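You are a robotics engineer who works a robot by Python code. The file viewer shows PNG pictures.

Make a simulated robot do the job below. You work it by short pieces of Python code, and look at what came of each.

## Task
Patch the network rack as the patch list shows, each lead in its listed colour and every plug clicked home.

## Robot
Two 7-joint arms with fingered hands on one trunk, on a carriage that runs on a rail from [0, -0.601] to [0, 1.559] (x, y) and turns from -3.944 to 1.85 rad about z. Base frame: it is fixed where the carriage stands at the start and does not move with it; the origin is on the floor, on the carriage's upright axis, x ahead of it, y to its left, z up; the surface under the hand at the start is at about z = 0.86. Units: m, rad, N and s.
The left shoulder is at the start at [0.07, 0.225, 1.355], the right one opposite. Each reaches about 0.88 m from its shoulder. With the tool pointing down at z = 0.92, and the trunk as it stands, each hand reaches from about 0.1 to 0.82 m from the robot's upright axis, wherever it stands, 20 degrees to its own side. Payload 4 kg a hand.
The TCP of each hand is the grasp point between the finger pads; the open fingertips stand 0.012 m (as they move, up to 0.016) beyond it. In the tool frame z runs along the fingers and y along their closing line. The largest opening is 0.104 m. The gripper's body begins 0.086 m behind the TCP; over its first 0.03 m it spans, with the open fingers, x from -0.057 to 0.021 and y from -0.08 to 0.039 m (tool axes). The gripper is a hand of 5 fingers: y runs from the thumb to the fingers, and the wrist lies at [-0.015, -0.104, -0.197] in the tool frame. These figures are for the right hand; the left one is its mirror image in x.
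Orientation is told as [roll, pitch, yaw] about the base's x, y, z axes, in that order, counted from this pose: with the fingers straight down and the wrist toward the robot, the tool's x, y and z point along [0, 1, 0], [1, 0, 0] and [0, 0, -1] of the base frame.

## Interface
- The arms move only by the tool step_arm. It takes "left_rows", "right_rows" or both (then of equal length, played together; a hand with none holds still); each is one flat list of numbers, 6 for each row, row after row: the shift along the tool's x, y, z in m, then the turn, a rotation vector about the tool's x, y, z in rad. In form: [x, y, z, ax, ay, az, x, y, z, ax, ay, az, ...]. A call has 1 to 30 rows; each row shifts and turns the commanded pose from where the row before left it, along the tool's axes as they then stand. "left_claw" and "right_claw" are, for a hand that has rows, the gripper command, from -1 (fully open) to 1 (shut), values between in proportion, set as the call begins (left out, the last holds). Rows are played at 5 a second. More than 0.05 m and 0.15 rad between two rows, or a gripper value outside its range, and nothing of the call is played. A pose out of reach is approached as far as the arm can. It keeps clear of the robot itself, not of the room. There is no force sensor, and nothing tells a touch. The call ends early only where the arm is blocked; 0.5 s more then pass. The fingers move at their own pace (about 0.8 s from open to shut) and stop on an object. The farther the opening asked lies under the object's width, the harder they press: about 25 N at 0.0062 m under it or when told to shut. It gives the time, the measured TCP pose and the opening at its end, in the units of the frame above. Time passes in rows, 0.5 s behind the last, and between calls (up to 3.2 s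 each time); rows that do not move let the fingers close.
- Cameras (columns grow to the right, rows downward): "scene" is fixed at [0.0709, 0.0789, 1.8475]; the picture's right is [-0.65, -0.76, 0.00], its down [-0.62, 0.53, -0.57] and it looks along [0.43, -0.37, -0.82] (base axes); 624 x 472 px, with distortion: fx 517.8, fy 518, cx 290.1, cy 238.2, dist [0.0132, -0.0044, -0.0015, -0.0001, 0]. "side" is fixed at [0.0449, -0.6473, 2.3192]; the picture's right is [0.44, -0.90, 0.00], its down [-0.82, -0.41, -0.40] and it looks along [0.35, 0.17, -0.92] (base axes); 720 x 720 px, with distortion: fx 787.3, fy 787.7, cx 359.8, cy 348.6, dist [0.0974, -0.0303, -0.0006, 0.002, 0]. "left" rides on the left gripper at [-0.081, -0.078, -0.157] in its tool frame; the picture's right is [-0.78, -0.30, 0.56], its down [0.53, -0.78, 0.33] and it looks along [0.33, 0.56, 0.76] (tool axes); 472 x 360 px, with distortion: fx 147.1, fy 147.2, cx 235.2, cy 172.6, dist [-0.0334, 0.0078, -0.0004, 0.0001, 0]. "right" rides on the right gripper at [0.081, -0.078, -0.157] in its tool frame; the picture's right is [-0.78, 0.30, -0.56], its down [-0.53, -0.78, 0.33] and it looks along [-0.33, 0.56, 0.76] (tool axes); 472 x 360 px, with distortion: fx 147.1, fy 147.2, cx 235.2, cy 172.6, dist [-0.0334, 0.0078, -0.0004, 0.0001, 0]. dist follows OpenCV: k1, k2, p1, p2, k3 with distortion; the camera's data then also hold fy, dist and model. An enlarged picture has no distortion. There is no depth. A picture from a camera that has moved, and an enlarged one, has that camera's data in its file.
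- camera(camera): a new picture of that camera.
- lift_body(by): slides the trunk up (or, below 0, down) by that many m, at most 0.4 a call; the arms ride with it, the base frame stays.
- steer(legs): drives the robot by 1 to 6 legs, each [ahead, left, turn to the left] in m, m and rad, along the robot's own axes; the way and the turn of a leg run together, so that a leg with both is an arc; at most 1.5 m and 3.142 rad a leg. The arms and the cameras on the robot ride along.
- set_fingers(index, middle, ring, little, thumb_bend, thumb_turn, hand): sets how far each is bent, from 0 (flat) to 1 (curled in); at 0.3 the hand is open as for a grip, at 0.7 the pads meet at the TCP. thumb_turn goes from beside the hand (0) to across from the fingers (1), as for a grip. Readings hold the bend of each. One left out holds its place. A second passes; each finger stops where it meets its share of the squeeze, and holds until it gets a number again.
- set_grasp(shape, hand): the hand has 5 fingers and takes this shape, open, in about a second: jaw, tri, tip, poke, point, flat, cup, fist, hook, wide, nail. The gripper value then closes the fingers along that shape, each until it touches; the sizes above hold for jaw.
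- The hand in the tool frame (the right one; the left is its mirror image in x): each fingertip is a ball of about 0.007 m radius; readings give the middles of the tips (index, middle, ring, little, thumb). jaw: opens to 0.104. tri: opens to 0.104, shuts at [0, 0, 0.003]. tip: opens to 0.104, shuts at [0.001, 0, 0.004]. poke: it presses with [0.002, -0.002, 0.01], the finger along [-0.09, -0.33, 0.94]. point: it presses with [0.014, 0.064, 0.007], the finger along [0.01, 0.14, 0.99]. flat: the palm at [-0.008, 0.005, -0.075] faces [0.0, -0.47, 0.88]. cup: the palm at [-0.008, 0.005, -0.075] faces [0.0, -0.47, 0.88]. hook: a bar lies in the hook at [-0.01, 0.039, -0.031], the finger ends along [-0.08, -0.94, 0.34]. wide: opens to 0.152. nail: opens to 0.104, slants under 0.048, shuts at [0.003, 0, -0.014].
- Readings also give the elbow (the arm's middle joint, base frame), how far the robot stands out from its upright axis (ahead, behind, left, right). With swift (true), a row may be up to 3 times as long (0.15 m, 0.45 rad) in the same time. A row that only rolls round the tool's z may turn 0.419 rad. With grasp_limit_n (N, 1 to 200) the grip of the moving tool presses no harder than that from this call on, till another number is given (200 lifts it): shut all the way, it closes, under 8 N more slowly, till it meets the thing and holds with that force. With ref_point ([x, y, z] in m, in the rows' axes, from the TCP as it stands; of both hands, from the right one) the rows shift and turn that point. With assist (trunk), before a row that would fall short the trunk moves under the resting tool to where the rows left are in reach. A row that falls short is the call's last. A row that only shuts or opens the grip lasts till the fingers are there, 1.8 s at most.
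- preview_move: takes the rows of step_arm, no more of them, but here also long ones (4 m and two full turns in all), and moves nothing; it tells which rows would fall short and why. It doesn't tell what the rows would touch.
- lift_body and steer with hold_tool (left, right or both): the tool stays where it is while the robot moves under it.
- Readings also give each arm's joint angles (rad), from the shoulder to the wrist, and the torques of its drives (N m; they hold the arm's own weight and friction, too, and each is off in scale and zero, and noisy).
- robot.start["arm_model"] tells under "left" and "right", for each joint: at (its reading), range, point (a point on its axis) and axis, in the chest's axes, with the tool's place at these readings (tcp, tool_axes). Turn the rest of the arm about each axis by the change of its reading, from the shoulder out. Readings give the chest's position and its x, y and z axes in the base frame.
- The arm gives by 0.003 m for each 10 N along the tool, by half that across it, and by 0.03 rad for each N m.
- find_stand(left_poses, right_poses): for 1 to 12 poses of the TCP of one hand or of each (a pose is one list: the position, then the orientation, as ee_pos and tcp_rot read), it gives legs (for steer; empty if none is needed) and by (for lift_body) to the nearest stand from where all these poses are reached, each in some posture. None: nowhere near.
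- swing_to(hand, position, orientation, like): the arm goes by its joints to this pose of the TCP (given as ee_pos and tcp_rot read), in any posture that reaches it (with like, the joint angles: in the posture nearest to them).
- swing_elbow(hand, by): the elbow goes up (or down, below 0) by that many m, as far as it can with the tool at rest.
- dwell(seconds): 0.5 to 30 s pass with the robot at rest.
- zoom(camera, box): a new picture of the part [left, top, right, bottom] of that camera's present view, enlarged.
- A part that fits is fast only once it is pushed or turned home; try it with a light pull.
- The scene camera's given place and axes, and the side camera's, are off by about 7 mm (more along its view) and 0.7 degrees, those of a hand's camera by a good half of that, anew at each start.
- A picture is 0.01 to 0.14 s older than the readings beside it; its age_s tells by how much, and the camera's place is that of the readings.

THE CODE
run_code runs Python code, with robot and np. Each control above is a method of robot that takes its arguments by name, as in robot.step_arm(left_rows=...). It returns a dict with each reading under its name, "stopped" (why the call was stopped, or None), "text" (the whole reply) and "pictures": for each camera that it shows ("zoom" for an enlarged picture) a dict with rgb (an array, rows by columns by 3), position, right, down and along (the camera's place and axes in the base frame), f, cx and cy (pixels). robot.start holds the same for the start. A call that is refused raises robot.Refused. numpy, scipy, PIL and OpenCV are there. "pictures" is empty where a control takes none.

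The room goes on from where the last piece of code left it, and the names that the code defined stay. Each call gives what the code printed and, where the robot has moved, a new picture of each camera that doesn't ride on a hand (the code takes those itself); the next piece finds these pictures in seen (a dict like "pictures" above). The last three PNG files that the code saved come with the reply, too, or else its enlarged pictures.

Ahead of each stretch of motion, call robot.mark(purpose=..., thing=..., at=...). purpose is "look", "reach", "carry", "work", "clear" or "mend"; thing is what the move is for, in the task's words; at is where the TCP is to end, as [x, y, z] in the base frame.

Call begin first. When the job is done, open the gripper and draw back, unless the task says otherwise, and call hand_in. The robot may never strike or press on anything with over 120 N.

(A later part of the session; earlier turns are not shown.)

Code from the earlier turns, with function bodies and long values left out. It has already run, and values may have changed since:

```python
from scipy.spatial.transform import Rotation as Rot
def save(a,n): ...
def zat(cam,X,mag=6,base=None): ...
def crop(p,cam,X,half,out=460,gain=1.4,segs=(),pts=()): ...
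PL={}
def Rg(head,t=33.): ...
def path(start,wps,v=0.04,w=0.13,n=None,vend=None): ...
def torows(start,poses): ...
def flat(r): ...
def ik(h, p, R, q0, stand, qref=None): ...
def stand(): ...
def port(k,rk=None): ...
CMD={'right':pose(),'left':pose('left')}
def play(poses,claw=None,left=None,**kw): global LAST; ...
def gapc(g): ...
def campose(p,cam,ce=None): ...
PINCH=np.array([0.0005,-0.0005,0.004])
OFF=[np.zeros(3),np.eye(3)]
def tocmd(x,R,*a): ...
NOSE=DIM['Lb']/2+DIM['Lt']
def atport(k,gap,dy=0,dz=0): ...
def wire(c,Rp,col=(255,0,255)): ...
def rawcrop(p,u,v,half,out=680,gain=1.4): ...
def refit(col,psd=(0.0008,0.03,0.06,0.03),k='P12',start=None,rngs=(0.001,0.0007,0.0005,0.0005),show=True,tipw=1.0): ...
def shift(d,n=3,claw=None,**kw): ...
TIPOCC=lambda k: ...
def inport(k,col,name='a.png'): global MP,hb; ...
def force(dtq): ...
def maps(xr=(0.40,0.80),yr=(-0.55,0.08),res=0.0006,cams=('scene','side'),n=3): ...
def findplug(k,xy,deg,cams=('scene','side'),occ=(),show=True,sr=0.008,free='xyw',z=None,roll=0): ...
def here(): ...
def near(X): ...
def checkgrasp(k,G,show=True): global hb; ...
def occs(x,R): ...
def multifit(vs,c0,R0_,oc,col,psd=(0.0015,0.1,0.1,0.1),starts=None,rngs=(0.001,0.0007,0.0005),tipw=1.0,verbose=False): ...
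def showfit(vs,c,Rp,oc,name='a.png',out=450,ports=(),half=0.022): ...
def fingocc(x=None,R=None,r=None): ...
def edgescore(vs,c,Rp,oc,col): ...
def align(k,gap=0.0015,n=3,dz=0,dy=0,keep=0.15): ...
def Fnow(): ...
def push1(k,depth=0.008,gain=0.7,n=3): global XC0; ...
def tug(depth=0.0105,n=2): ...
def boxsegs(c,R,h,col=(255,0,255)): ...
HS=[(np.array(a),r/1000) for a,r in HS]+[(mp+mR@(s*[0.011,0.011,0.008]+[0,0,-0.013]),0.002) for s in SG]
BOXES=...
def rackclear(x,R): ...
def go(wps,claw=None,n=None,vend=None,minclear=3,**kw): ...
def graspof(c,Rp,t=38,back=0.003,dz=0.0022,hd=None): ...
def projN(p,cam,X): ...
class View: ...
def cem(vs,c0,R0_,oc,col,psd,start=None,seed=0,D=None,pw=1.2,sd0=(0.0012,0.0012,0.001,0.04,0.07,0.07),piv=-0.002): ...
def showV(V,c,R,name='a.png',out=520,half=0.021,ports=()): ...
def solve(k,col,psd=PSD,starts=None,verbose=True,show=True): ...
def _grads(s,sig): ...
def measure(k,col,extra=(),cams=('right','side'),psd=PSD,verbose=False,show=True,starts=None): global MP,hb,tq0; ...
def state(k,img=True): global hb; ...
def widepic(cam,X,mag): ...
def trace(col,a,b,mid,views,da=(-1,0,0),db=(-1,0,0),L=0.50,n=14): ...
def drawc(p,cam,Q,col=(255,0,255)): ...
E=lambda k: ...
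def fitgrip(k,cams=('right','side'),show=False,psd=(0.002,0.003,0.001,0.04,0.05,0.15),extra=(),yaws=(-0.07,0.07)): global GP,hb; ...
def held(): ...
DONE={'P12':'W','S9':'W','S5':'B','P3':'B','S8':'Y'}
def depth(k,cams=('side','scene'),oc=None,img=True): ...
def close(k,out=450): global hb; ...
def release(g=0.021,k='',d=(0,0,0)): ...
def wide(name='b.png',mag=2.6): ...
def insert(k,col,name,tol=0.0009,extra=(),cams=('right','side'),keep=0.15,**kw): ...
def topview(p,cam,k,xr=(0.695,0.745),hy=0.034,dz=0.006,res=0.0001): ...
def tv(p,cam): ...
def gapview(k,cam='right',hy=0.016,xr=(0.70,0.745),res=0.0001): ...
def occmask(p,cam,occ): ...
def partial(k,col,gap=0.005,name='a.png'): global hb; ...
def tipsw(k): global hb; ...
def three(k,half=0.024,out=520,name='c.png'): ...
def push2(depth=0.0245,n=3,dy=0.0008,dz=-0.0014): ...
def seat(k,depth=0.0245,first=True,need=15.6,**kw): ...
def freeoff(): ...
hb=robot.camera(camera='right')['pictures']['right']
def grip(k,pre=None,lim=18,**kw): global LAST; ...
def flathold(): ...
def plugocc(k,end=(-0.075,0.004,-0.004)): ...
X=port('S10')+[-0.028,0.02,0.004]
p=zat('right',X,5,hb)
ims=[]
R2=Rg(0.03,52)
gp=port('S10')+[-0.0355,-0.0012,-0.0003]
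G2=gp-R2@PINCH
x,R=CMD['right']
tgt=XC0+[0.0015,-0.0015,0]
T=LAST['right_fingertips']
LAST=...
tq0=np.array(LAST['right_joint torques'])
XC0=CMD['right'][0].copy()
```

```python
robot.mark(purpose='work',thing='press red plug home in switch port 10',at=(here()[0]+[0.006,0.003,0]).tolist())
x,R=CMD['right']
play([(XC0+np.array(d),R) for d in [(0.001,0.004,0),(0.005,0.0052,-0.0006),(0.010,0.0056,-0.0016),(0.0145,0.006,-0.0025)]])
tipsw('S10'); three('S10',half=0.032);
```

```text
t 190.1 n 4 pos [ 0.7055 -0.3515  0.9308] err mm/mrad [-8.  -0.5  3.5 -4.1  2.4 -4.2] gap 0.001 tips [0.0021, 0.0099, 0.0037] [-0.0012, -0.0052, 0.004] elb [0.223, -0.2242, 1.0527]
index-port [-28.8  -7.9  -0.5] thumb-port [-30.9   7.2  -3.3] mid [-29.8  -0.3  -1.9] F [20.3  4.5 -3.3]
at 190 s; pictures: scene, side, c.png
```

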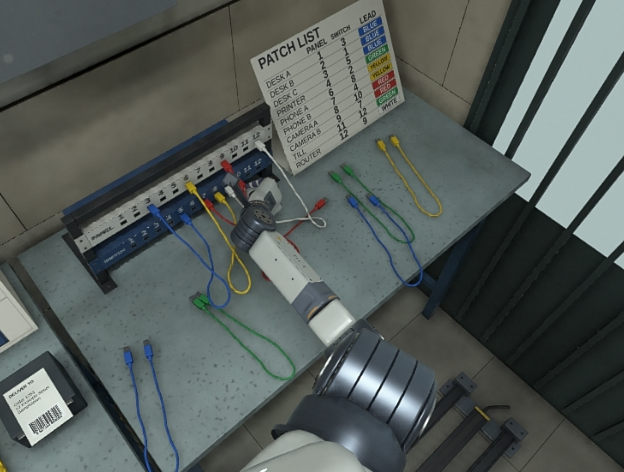

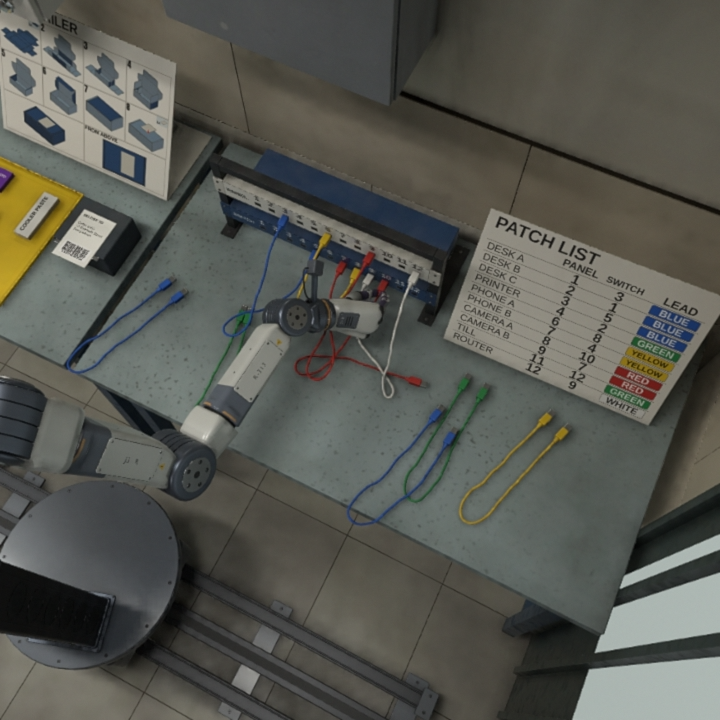

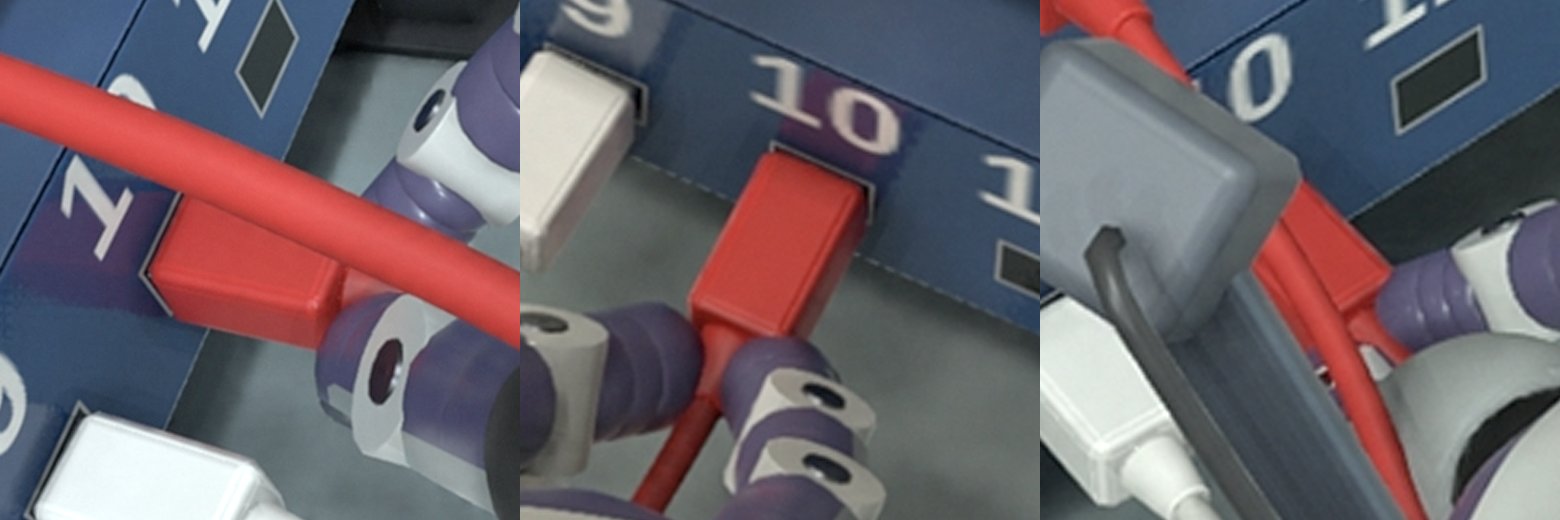

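```python
x,R=CMD['right']; shift(XC0+[0.0005,0.003,0.0]-x,2)
tipsw('S10'); three('S10',half=0.032)
MASKCOLS=''
maps((0.38,0.76),(-0.68,-0.22),res=0.0006,cams=('side',))
findplug('R3',(0.597,-0.484),-68,sr=0.012);
```

```text
t 190.7 n 2 pos [ 0.7022 -0.3523  0.9305] err mm/mrad [ 2.7  1.7  0.7 -3.  -1.5  2.8] gap 0.001 tips [0.0028, 0.01, 0.0039] [-0.0009, -0.006, 0.0031] elb [0.2168, -0.2212, 1.0525]
index-port [-30.6  -7.4   1.3] thumb-port [-33.9   8.5  -1.2] mid [-32.2   0.5   0. ] F [-4.3  3.7  0.3]
R3 score 0.89 [ 0.5953 -0.4901  0.8658] rpy [  0.    0.  -82.9] [81, 82] 0.172
at 191 s; pictures: scene, side, c.png, m_side.png, p.png
```

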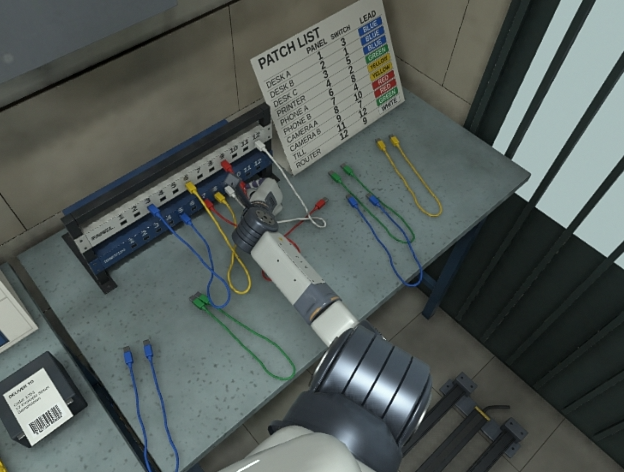

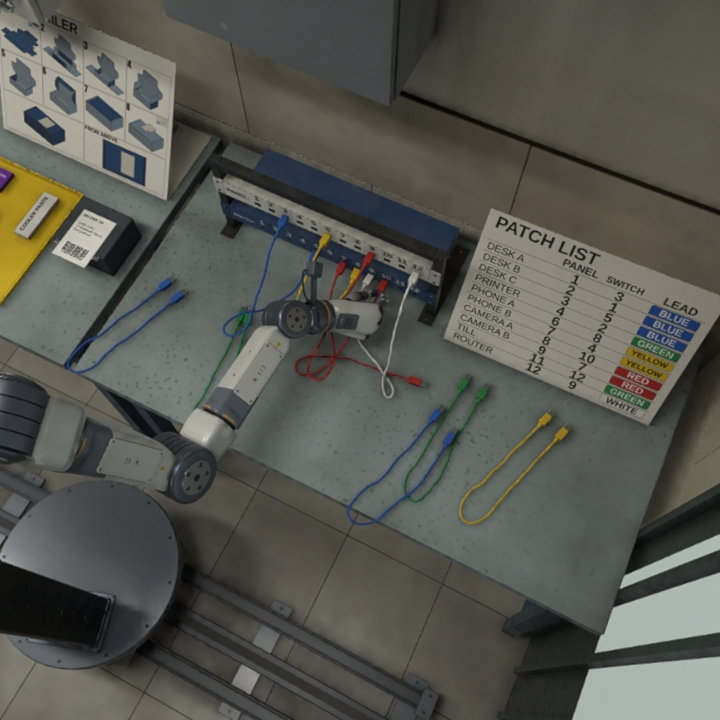

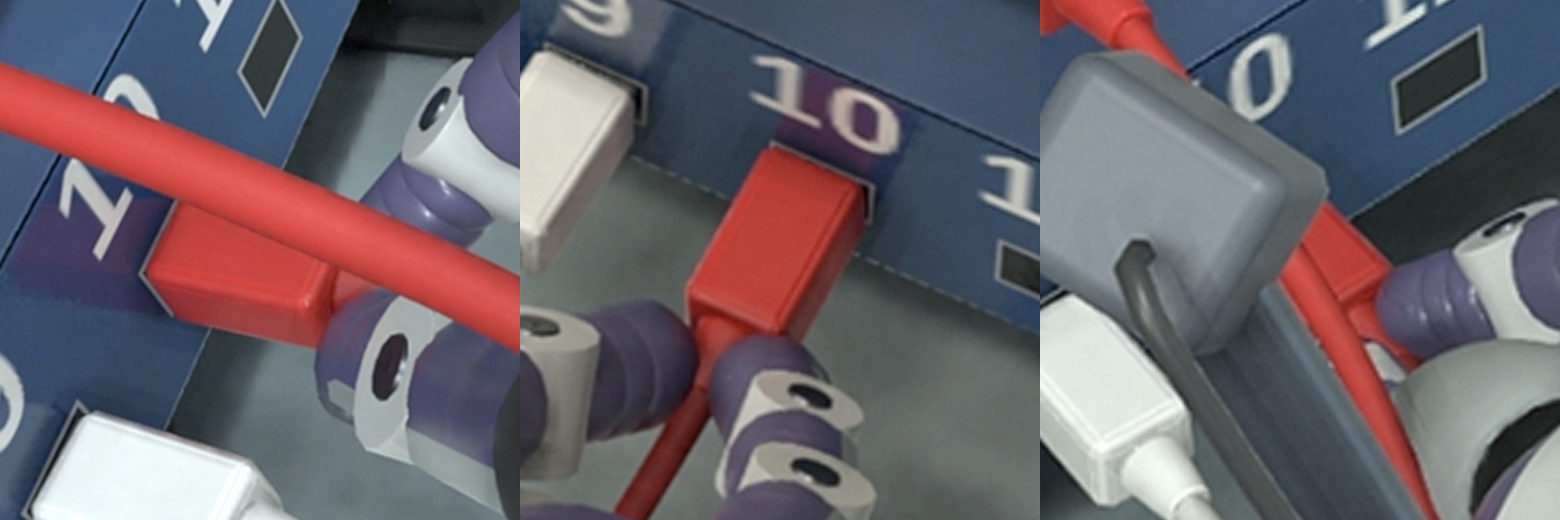

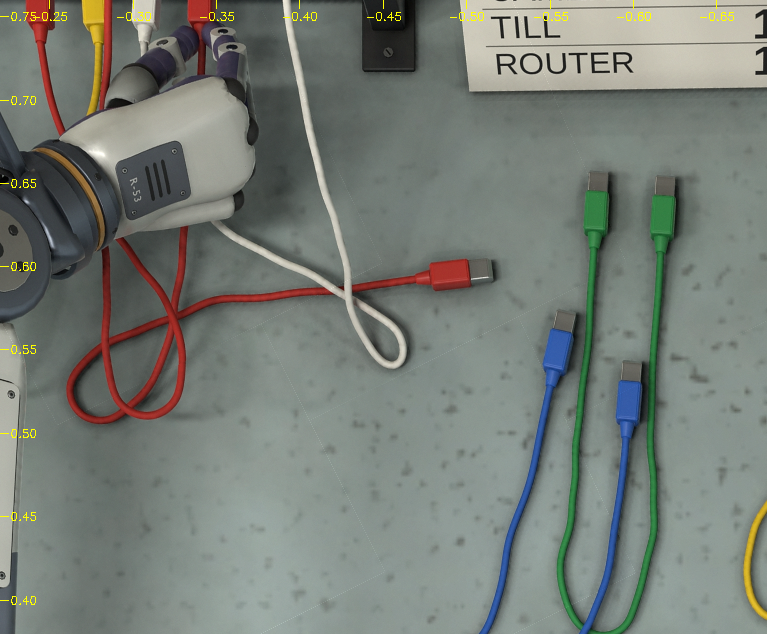

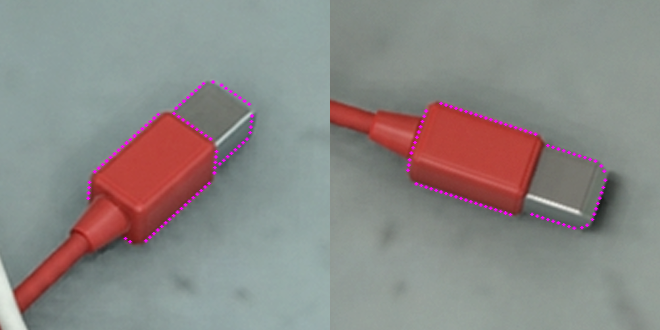

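```python
DONE['S10']='R'
print([ (j['range']) for j in robot.start['arm_model']['right']['joints']] if 'joints' in robot.start['arm_model']['right'] else robot.start['arm_model']['right'])
print(HS,BOXES, LAST['right_joint angles'])
save(np.zeros((8,8,3),np.uint8),'z.png')
```

```text
{'at': [0.10786, 1.1027, 0.77754, 2.26544, 1.36694, -1.96123, 0.36268], 'range': [[-1.15192, 2.96706], [-0.40143, 2.56563], [-2.56563, 2.56563], [0.03491, 2.51327], [-2.86234, 2.86234], [-2.00713, 2.00713], [-3.00197, 3.00197]], 'point': [[0.07, -0.155, 0.0], [0.07, -0.225, 0.0], [0.0749, -0.316, -0.0458], [0.0993, -0.5348, -0.1386], [0.1555, -0.5189, -0.0521], [0.2559, -0.4476, 0.1273], [0.289, -0.4476, 0.0834]], 'axis': [[0.0, -1.0, 0.0], [-0.9942, 0.0, -0.1077], [0.0486, -0.8924, -0.4487], [-0.766, -0.3216, 0.5567], [0.4614, 0.328, 0.8243], [0.2833, -0.935, 0.2135], [0.6018, 0.0, -0.7986]], 'slides': [False, False, False, False, False, False, False], 'tcp': [0.3603, -0.4325, -0.07], 'tool_axes': [[0.0, 1.0, 0.0001], [1.0, 0.0, 0.0], [0.0, 0.0001, -1.0]]}
[(array([0.001, 0.018, 0.004]), 0.007), (array([ 0.001,  0.027, -0.009]), 0.009), (array([ 0.002,  0.038, -0.028]), 0.011), (array([ 0.004,  0.033, -0.05 ]), 0.011), (array([ 0.005,  0.028, -0.072]), 0.013), (array([ 0.006,  0.   , -0.085]), 0.015), (array([ 0.003, -0.03 , -0.1  ]), 0.019), (array([ 0.003, -0.04 , -0.07 ]), 0.02), (array([ 0.   , -0.019,  0.003]), 0.007), (array([ 0.   , -0.028, -0.017]), 0.011), (array([ 0.   , -0.033, -0.04 ]), 0.012), (array([-0.015, -0.07 , -0.15 ]), 0.04), (array([-0.015, -0.104, -0.197]), 0.055), (array([ 0.1024, -0.0844, -0.1705]), 0.002), (array([ 0.0971, -0.0755, -0.1583]), 0.002), (array([ 0.0907, -0.1015, -0.1632]), 0.002), (array([ 0.0853, -0.0926, -0.151 ]), 0.002), (array([ 0.0854, -0.0779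, -0.1828]), 0.002), (array([ 0.08  , -0.069 , -0.1706]), 0.002), (array([ 0.0736, -0.095 , -0.1755]), 0.002), (array([ 0.0682, -0.0861, -0.1633]), 0.002)] [((np.float64(0.7383394353551773), -0.465, 0.9135), (0.9, 0.025, 0.96)), ((np.float64(0.7383394353551773), -0.465, 0.998), (0.8, 0.025, 1.045)), ((0.741, -0.465, 1.07), (0.77, 0.025, 1.095)), ((0.741, -0.465, 0.86), (0.77, -0.438, 1.095)), ((0.741, 0.0, 0.86), (0.77, 0.025, 1.095))] [0.066, 0.44, 0.314, 1.384, -0.428, -0.838, 2.126]
at 191 s; pictures: z.png
```

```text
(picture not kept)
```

```python
q0=np.array(LAST['right_joint angles'])
for st in [stand(),(0.2,0.3,1.356),(0.2,0.6,1.356),(0.102,0.7,1.356),(0.102,0.3,1.44),(0.3,0.2,1.356)]:
    for hd in(-50,-60,-70,-83):
        q=q0
        for h in np.linspace(0,hd,5):
            G_,R_=graspof(*PL['R3'],t=36,back=0.004,hd=np.radians(h)); q,e,m,el=ik('right',G_,R_,q,st)
        print(np.round(st,2),hd,'err %.4f marg %.2f'%(e,m),np.round(q,2),'elbow',np.round(el,2),'clear',rackclear(G_,R_))
save(np.zeros((8,8,3),np.uint8),'z.png')
```

```text
[0.1  0.3  1.35] -50 err 0.0000 marg 0.67 [ 0.52  0.27  0.95  0.92 -1.14 -1.19  2.28] elbow [ 0.33 -0.14  1.08] clear (81.2, 15)
[0.1  0.3  1.35] -60 err 0.0000 marg 0.53 [ 0.65  0.32  1.02  0.73 -1.3  -1.26  2.47] elbow [ 0.36 -0.15  1.11] clear (64.2, 12)
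[0.1  0.3  1.35] -70 err 0.0000 marg 0.25 [ 0.77  0.47  0.94  0.38 -1.3  -1.37  2.75] elbow [ 0.39 -0.19  1.15] clear (36.0, 12)
[0.1  0.3  1.35] -83 err 0.0305 marg 0.00 [ 0.9   0.6   0.87  0.07 -1.22 -1.48  3.  ] elbow [ 0.4  -0.22  1.19] clear (1.7, 12)
[0.2  0.3  1.36] -50 err 0.0000 marg 0.41 [ 0.6   0.59  0.87  0.44 -1.07 -1.03  2.41] elbow [ 0.35 -0.14  1.14] clear (81.2, 15)
[0.2  0.3  1.36] -60 err 0.0177 marg 0.00 [ 0.8   0.74  0.54  0.03 -0.94 -1.09  2.72] elbow [ 0.38 -0.17  1.2 ] clear (64.2, 12)
[0.2  0.3  1.36] -70 err 0.0391 marg 0.30 [ 0.65  0.67  0.59  0.33 -0.78 -1.32  2.68] elbow [ 0.36 -0.15  1.16] clear (36.0, 12)
[0.2  0.3  1.36] -83 err 0.0670 marg 0.20 [ 0.65  0.7   0.43  0.35 -0.55 -1.5   2.8 ] elbow [ 0.36 -0.16  1.16] clear (1.7, 12)
[0.2  0.6  1.36] -50 err 0.0000 marg 0.54 [ 0.25  0.71  1.37  0.58 -1.01 -0.97  2.27] elbow [ 0.37 -0.11  1.12] clear (81.2, 15)
[0.2  0.6  1.36] -60 err 0.0023 marg 0.09 [ 0.36  0.94  1.06  0.12 -0.93 -1.04  2.64] elbow [ 0.41 -0.14  1.18] clear (64.2, 12)
[0.2  0.6  1.36] -70 err 0.0317 marg 0.00 [ 0.4   1.    0.57  0.03 -0.42 -1.15  2.74] elbow [ 0.42 -0.14  1.2 ] clear (36.0, 12)
[0.2  0.6  1.36] -83 err 0.0589 marg 0.15 [ 0.19  1.01  0.12  0.33  0.23 -1.48  2.85] elbow [ 0.39 -0.15  1.18] clear (1.7, 12)
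[0.1  0.7  1.36] -50 err 0.0000 marg 0.83 [ 0.35  0.43  1.61  1.04 -1.16 -1.01  2.07] elbow [ 0.38 -0.08  1.07] clear (81.2, 15)
[0.1  0.7  1.36] -60 err 0.0000 marg 0.71 [ 0.38  0.52  1.58  0.89 -1.26 -1.14  2.29] elbow [ 0.4  -0.1   1.09] clear (64.2, 12)
[0.1  0.7  1.36] -70 err 0.0000 marg 0.49 [ 0.41  0.63  1.56  0.67 -1.32 -1.27  2.51] elbow [ 0.42 -0.12  1.12] clear (36.0, 12)
[0.1  0.7  1.36] -83 err 0.0116 marg 0.13 [ 0.34  0.86  1.12  0.27 -0.83 -1.46  2.87] elbow [ 0.43 -0.18  1.16] clear (1.7, 12)
[0.1  0.3  1.44] -50 err 0.0000 marg 0.23 [ 0.61  0.48  0.73  0.26 -1.15 -1.03  2.75] elbow [ 0.36 -0.2   1.21] clear (81.2, 15)
[0.1  0.3  1.44] -60 err 0.0253 marg 0.00 [ 0.73  0.56  0.69  0.03 -1.14 -1.11  2.93] elbow [ 0.38 -0.22  1.24] clear (64.2, 12)
[0.1  0.3  1.44] -70 err 0.0441 marg 0.14 [ 0.61  0.49  0.63  0.33 -0.88 -1.32  2.87] elbow [ 0.36 -0.2   1.21] clear (36.0, 12)
[0.1  0.3  1.44] -83 err 0.0802 marg 0.00 [ 0.77  0.58  0.71  0.03 -0.95 -1.36  3.  ] elbow [ 0.39 -0.22  1.25] clear (1.7, 12)
[0.3  0.2  1.36] -50 err 0.0717 marg 0.23 [ 0.92  0.93 -2.3   0.33  1.65 -0.8   2.77] elbow [ 0.33 -0.13  1.21] clear (81.2, 15)
[0.3  0.2  1.36] -60 err 0.0914 marg 0.16 [ 0.94  0.91 -2.3   0.33  1.72 -0.93  2.84] elbow [ 0.33 -0.13  1.22] clear (64.2, 12)
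[0.3  0.2  1.36] -70 err 0.1130 marg 0.10 [ 0.97  0.9  -2.32  0.33  1.82 -1.04  2.9 ] elbow [ 0.34 -0.12  1.22] clear (36.0, 12)
[0.3  0.2  1.36] -83 err 0.1432 marg 0.01 [ 1.    0.89 -2.35  0.33  1.97 -1.17  2.99] elbow [ 0.34 -0.12  1.22] clear (1.7, 12)
at 191 s; pictures: z.png
```

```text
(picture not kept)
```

```python
G,RG=graspof(*PL['R3'],t=33,back=0.0055,hd=np.radians(-69))
release(0.016,'in switch port 10',(0.002,-0.001,0))
freeoff(); x,R=here()
robot.mark(purpose='reach',thing='second red lead, loose plug',at=G.tolist())
w=[(x+[-0.014,-0.004,0.014],R,0.015),(x+[-0.04,-0.028,0.036],Rg(0,46),0.025),(np.array([0.615,-0.40,1.005]),Rg(-0.25,38)),(np.array([0.597,-0.485,0.985]),Rg(-0.95,33)),(G+[0,-0.016,0.055],RG),(G+[0,-0.002,0.018],RG,0.016),(G+[0,0,0.0012],RG,0.008)]
ps=path(CMD['right'],[tocmd(*q) for q in w]); print(len(ps),min(rackclear(a+OFF[0],OFF[1]@b) for a,b in ps))
pv=robot.preview_move(right_rows=flat(torows(CMD['right'],ps[:30])))['text']; print(pv); assert pv.startswith('every row')
play(ps,claw=gapc(0.026))
checkgrasp('R3',G); wide()
```

```text
t 191.4 n 1 pos [ 0.7024 -0.3514  0.93  ] err mm/mrad [ 0.9  3.6  0.2  2.  -0.4  5.8] gap 0.0142 tips [0.0005, 0.0142, 0.0036] [0.0004, -0.0139, 0.003] elb [0.214, -0.228, 1.0524]
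19 (32.6, 0)
every row is in reach
right fingertips at the last pose, as now bent (base frame): [[0.581, -0.49, 0.869], [0.586, -0.449, 0.909], [0.582, -0.431, 0.906], [0.578, -0.418, 0.907], [0.608, -0.478, 0.87]]
t 195.8 n 19 pos [ 0.5934 -0.4824  0.8731] err mm/mrad [ 1.   1.5  0.8  2.8 -1.3  5.1] gap 0.0259 tips [-0.0001, 0.0189, 0.0039] [-0.0002, -0.0217, 0.0027] elb [0.3741, -0.2142, 1.1464]
locate n 0 / 0 pe [0. 0. 0. 0. 0. 0.] med px None
true-cmd mm [-0.   1.4 -0.4] mrad [ 3.2 -3.3  3.8]
true-target mm [-0.8 -0.1  0.8]
at 196 s; pictures: scene, side, a.png, b.png
```

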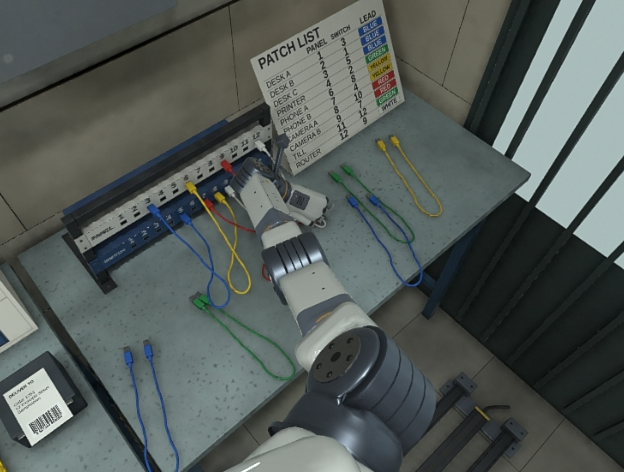

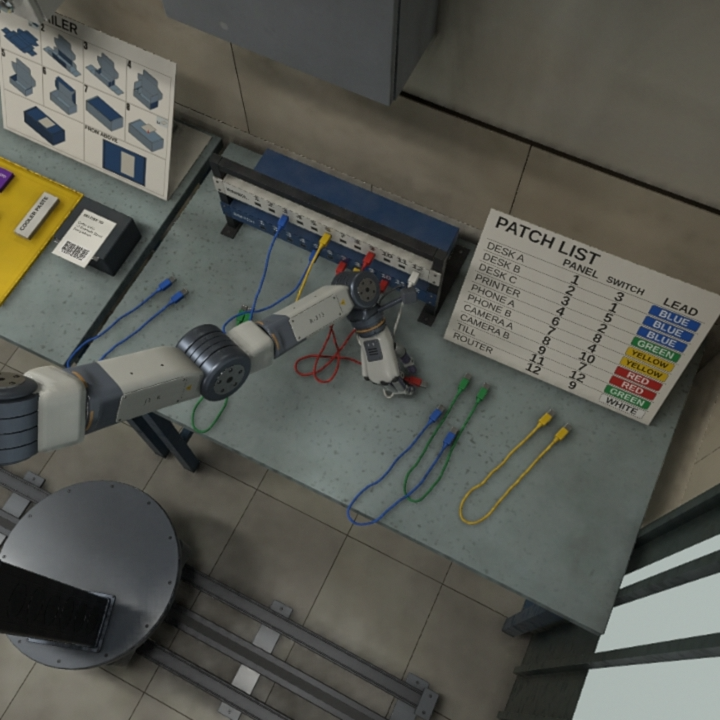

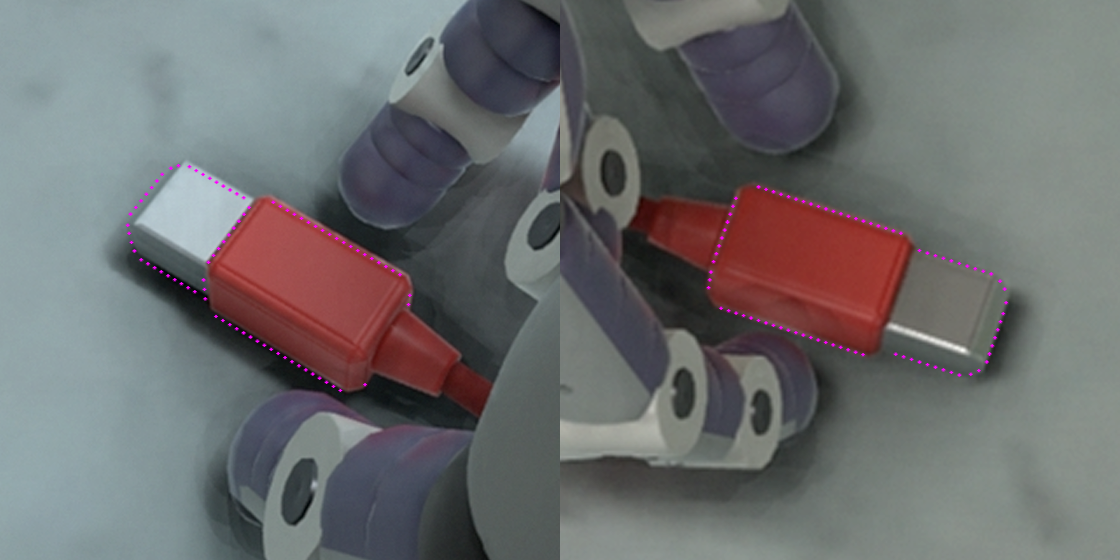

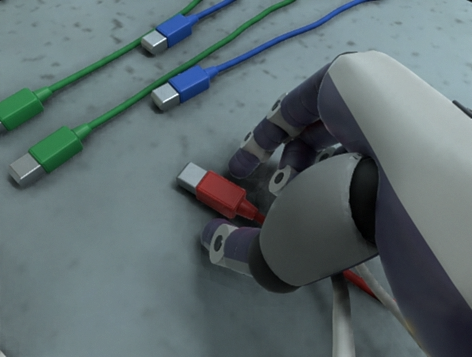

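```python
MASKCOLS=''
grip('R3',pre=(0.0003,-0.0015,-0.0006),lim=18,show=True,yaws=(0,0.15))
```

```text
t 196.8 n 1 pos [ 0.5941 -0.4844  0.8721] err mm/mrad [ 1.4  1.   0.4  6.1 -4.3  4.1] gap 0.0262 tips [-0.0001, 0.0189, 0.0039] [-0.0002, -0.0217, 0.0027] elb [0.3757, -0.215, 1.1534]
t 198.4 n 1 pos [ 0.5938 -0.4849  0.8718] err mm/mrad [ 1.1  0.5  0.1  1.5 -0.7  2.1] gap 0.0068 tips [0.0024, 0.0102, 0.0041] [0.0008, -0.0126, 0.0029] elb [0.3757, -0.215, 1.1534]
locate n 0 / 0 pe [0. 0. 0. 0. 0. 0.] med px None
grip score 2.56 plug [ 0.5966 -0.4909  0.8674] rpy [  1.7   0.7 -74.8] in tool [ 0.0025 -0.001   0.0084] yaw vs hand -5.8
at 199 s; pictures: scene, side, g.png
```

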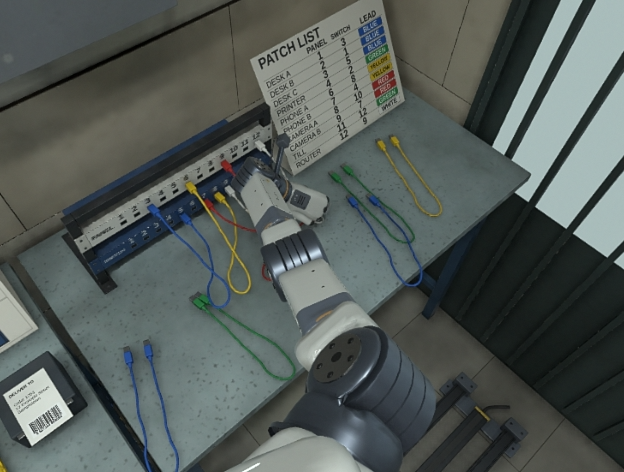

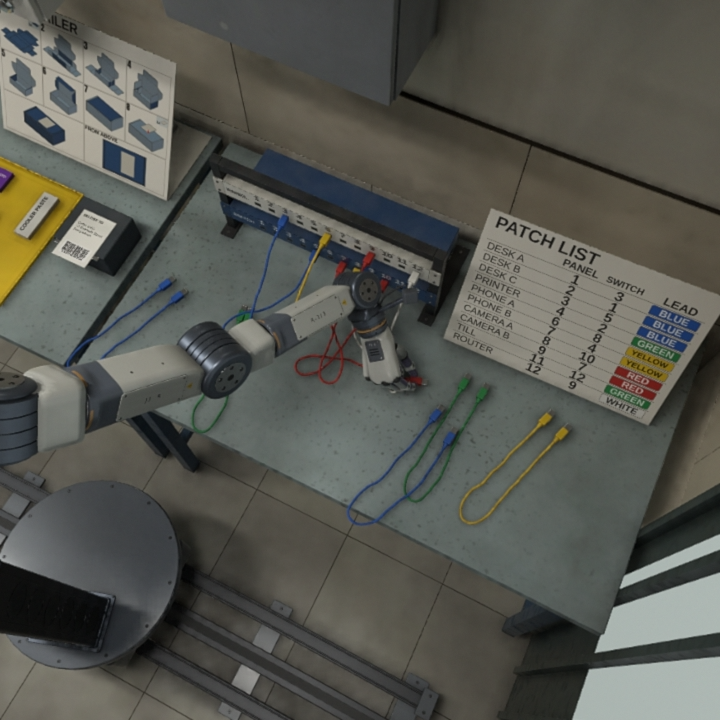

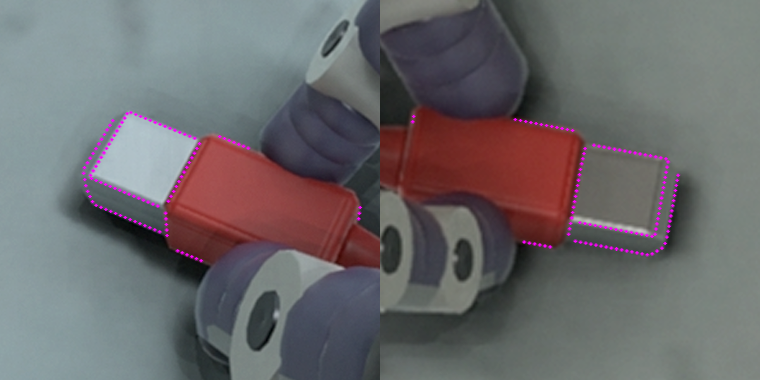

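```python
assert held(); flathold(); freeoff()
tg=atport('P8',0.008); x,R=here(); print(tg[0],Rot.from_matrix(tg[1]@Rg(0,33).T).as_rotvec())
robot.mark(purpose='carry',thing='second red lead, plug to panel port 8',at=tg[0].tolist())
w=[(x+[-0.002,-0.003,0.014],R,0.014),(np.array([0.54,-0.495,0.897]),Rg(-1.05,33),0.03),(np.array([0.48,-0.47,0.915]),Rg(-0.75,33)),(np.array([0.465,-0.395,0.965]),Rg(-0.3,33)),(np.array([0.51,-0.31,1.04]),tg[1]),(np.array([0.61,-0.287,1.045]),tg[1]),(tg[0]+[-0.03,0.003,0.006],tg[1]),tg+(0.015,)]
go(w)
measure('P8','R',extra=plugocc('P9')); wide()
```

```text
[ 0.6991 -0.2941  1.0196] [0.0023 0.0331 0.1039]
t 203.4 n 21 pos [ 0.6982 -0.292   1.02  ] err mm/mrad [-0.1  3.6  0.4  3.6  2.3  1. ] gap 0.0041 tips [0.0014, 0.0113, 0.0045] [-0.0015, -0.0127, 0.0029] elb [0.2751, -0.2635, 1.0973]
locate n 58 / 58 pe [ 0.1 -0.1 -0.  -0.1  1.4 -0.4] med px 0.33
true-cmd mm [0.6 2.7 0.1] mrad [4.8 2.4 1.9]
  score 2.469 nose [-8.65  4.87  0.11] rpy [ 5.7 -2.1  6.7] slip [-0.2  0.5 -1. ] [ 5.6 -2.   6.9]
  score 2.464 nose [-8.66  4.87  0.12] rpy [ 5.7 -2.   6.6] slip [-0.3  0.5 -1. ] [ 5.6 -1.9  6.9]
  score 2.464 nose [-8.66  4.87  0.12] rpy [ 5.7 -2.   6.6] slip [-0.3  0.5 -1. ] [ 5.6 -1.9  6.9]
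  score 2.464 nose [-8.66  4.86  0.11] rpy [ 5.7 -2.1  6.6] slip [-0.3  0.5 -1. ] [ 5.6 -2.   6.9]
at 203 s; pictures: scene, side, a.png, b.png
```

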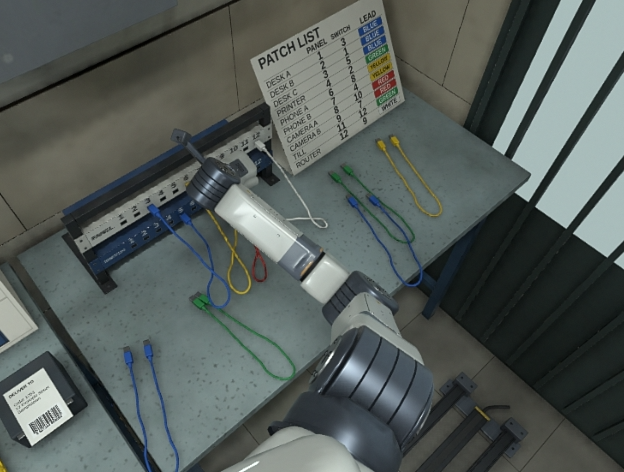

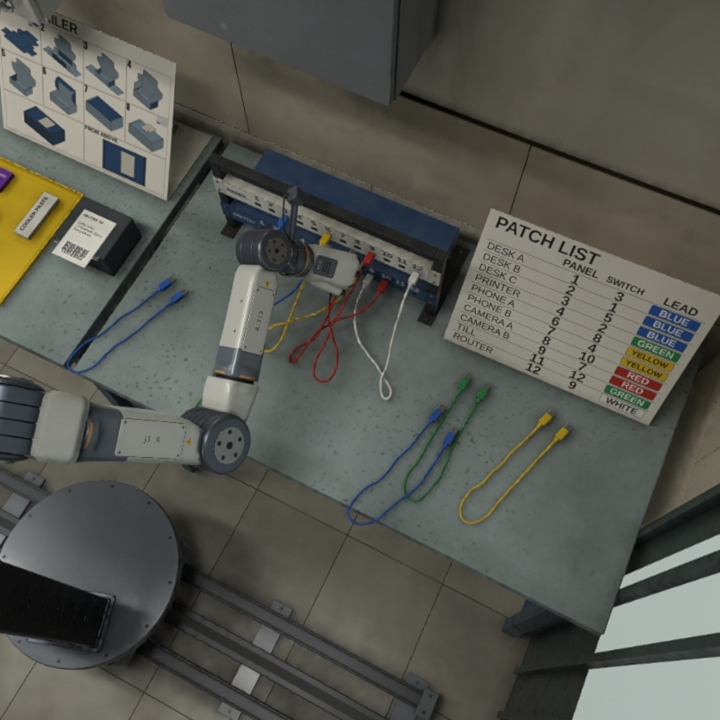

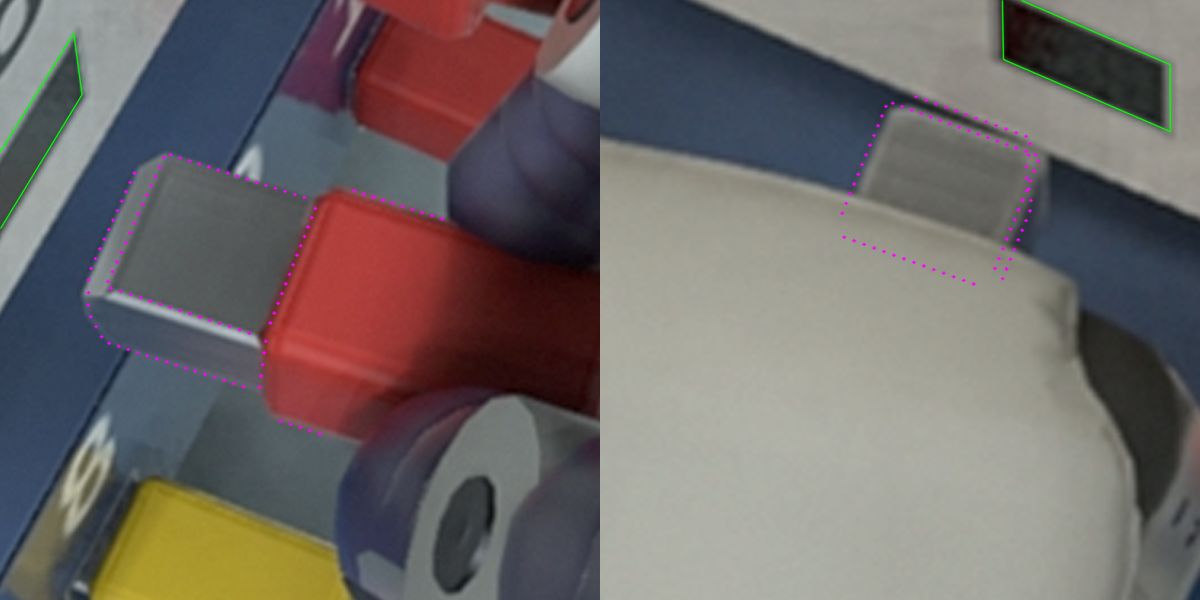

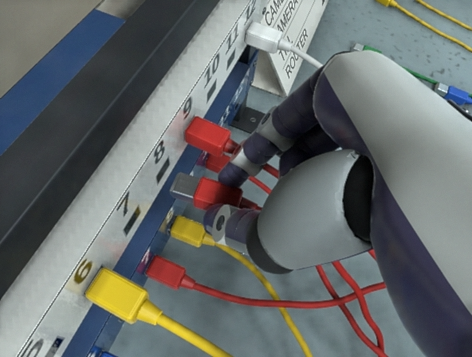

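```python
tg=align('P8',gap=0.002,keep=0.3); print(Rot.from_matrix(tg[1]@Rg(0,33).T).as_rotvec())
robot.mark(purpose='work',thing='plug red lead into panel port 8',at=(tg[0]+[0.015,0,0]).tolist())
go([tg+(0.005,)],n=3,minclear=0)
measure('P8','R',extra=plugocc('P9'),starts=[(0,0,0,0,0,0),(0,0,0,-0.08,-0.05,0.0),(0,0,0,-0.08,0.05,0.0)])
```

```text
[-0.0622  0.0625  0.0177]
t 204.4 n 3 pos [ 0.7048 -0.2947  1.0203] err mm/mrad [-0.   2.7 -0.2  0.4  2.1  0.1] gap 0.0047 tips [0.0014, 0.0113, 0.0045] [-0.0015, -0.0127, 0.0029] elb [0.29, -0.2501, 1.0969]
locate n 47 / 47 pe [ 0.2  0.9 -0.1  0.8  0.2 -2. ] med px 0.7
true-cmd mm [ 0.2  1.5 -0.6] mrad [0.2 1.3 1.7]
  score 2.446 nose [-2.39 -2.17 -1.87] rpy [-5.9 -0.1  0.5] slip [ 0.  -0.2 -0.9] [-7.4  0.5 -1.5]
  score 2.445 nose [-2.39 -2.19 -1.89] rpy [-5.9 -0.1  0.5] slip [ 0.  -0.3 -0.9] [-7.4  0.5 -1.5]
  score 2.436 nose [-2.38 -2.21 -1.91] rpy [-5.9 -0.2  0.4] slip [ 0.  -0.3 -0.9] [-7.4  0.5 -1.6]
at 204 s; pictures: scene, side, a.png
```

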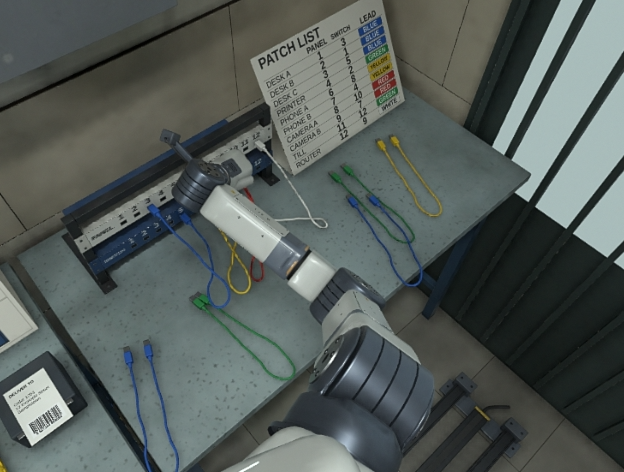

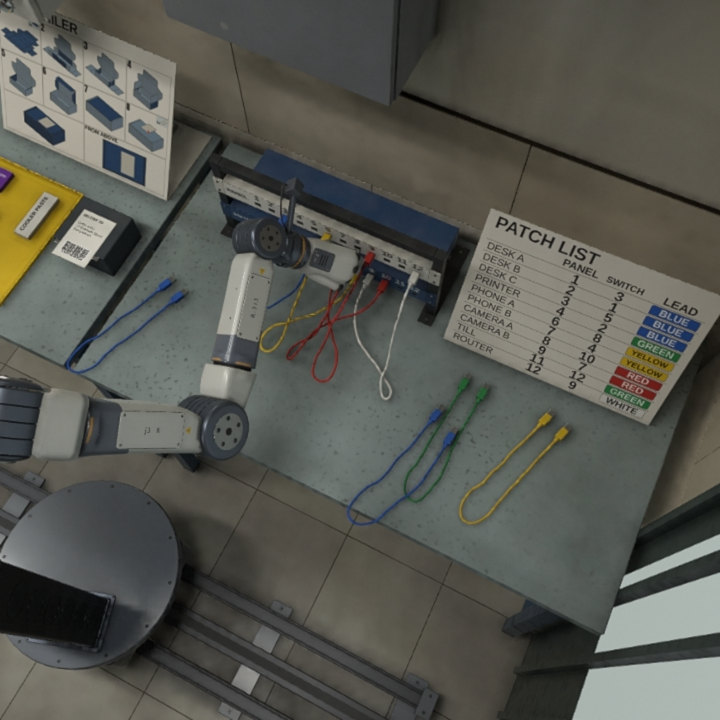

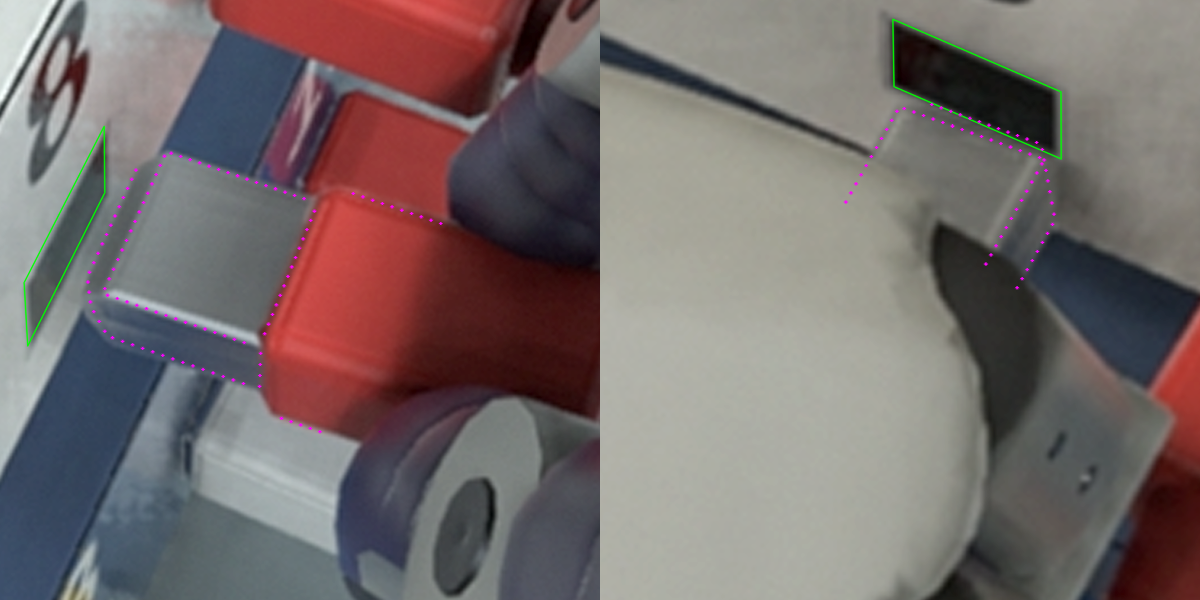

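```python
tg=align('P8',gap=0.0012,keep=0.25,dy=0.0002); print(Rot.from_matrix(tg[1]@Rg(0,33).T).as_rotvec())
go([tg+(0.005,)],n=2,minclear=0)
measure('P8','R',extra=plugocc('P9'),starts=[(0,0,0,0,0,0),(0,0,0,0.05,0,0)])
```

```text
[0.0108 0.0634 0.0137]
t 205.2 n 2 pos [ 0.7062 -0.294   1.0224] err mm/mrad [ 0.2  1.5  0.1 -0.  -1.   6.1] gap 0.0047 tips [0.0014, 0.0113, 0.0045] [-0.0015, -0.0127, 0.0029] elb [0.2921, -0.2481, 1.0966]
locate n 48 / 48 pe [-0.4 -0.   1.  -0.8  0.9 -1.4] med px 0.68
true-cmd mm [ 0.9  1.5 -0.3] mrad [-1.2 -0.3  7.8]
  score 2.209 nose [0.01 1.21 2.12] rpy [ 5.3 -4.6  2.9] slip [ 0.6 -0.3 -0.4] [ 7.  -4.4  2.6]
  score 2.194 nose [-0.08  1.72  2.55] rpy [-0.3 -4.8  4.2] slip [ 0.5 -0.4 -0.1] [ 1.4 -4.7  3.6]
at 205 s; pictures: scene, side, a.png
```

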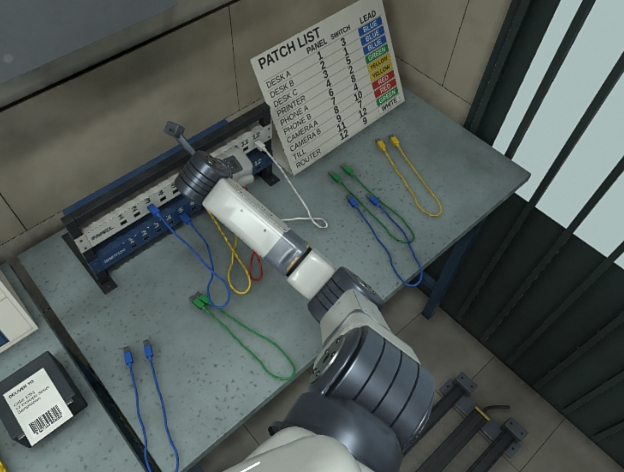

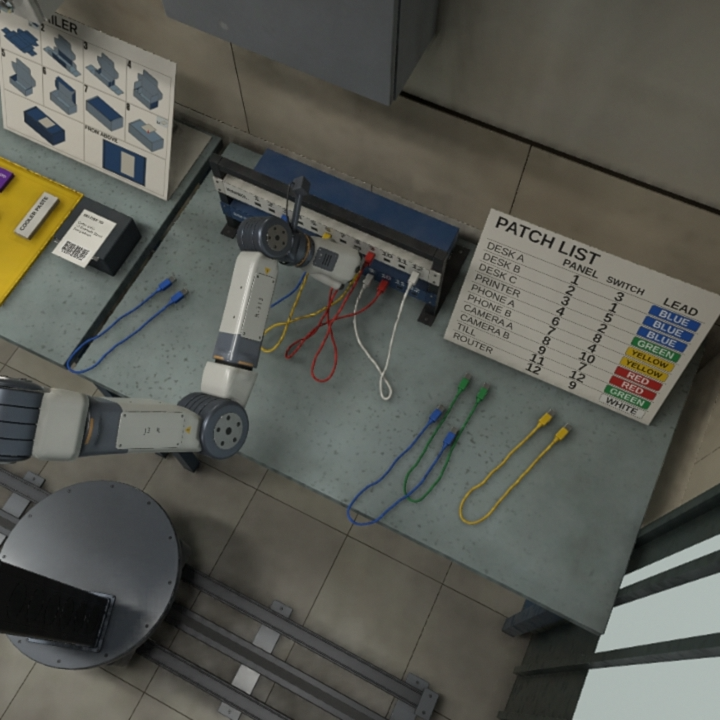

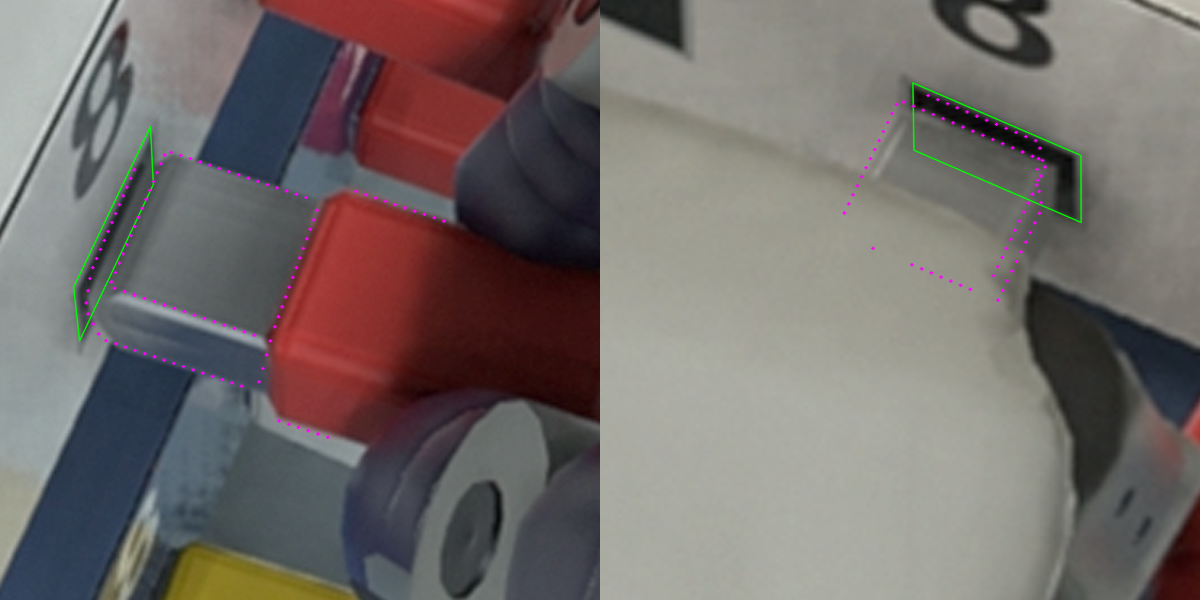

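```python
def rigid(k):
    MP['c'],MP['Rp']=MP['c0'],MP['R0']; MP['e']=MP['c0']+MP['R0'][:,0]*NOSE-port(k); print('rigid nose',np.round(MP['e']*1e3,2))
rigid('P8')
seat('P8',dy=0.002,dz=-0.001); DONE['P8']='R'
```

```text
rigid nose [-0.46  0.4   0.37]
t 206.3 n 3 pos [ 0.7124 -0.2947  1.0229] err mm/mrad [-2.1  1.   0.9 -3.1  2.9  8.1] gap 0.0054 tips [0.0016, 0.0111, 0.0047] [-0.0022, -0.0116, 0.003] elb [0.2986, -0.2425, 1.1003]
F [ 7.4  0.7 -1.1]
entered [ 5.1 -1.   1.3]
index-port [-21.5 -13.8   5.7] thumb-port [-26.    8.8   5.6] mid [-23.7  -2.5   5.6] F [ 7.4  0.7 -1.1]
t 207.9 n 3 pos [ 0.7217 -0.2946  1.0233] err mm/mrad [-9.3 -0.9  2.3 -1.1  7.9  0.2] gap 0.0054 tips [0.0014, 0.0108, 0.0039] [-0.0072, -0.0115, 0.0016] elb [0.3107, -0.2416, 1.1047]
F [23.8  1.3 -2.2]
pressed [14.7 -0.7  1.8]
index-port [-13.4 -13.2   7.1] thumb-port [-22.3   9.    5.2] mid [-17.9  -2.1   6.1] F [23.8  1.3 -2.2]
Traceback (most recent call last):
  File "code130", line 4, in <module>
    seat('P8',dy=0.002,dz=-0.001); DONE['P8']='R'
    ~~~~^^^^^^^^^^^^^^^^^^^^^^^^^
  File "code94", line 9, in seat
    if d[0]<need: three(k,name='s.png'); raise RuntimeError('maybe not home')
                                         ^^^^^^^^^^^^^^^^^^^^^^^^^^^^^^^^^^^^
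RuntimeError: maybe not home
at 208 s; pictures: scene, side, s.png
```

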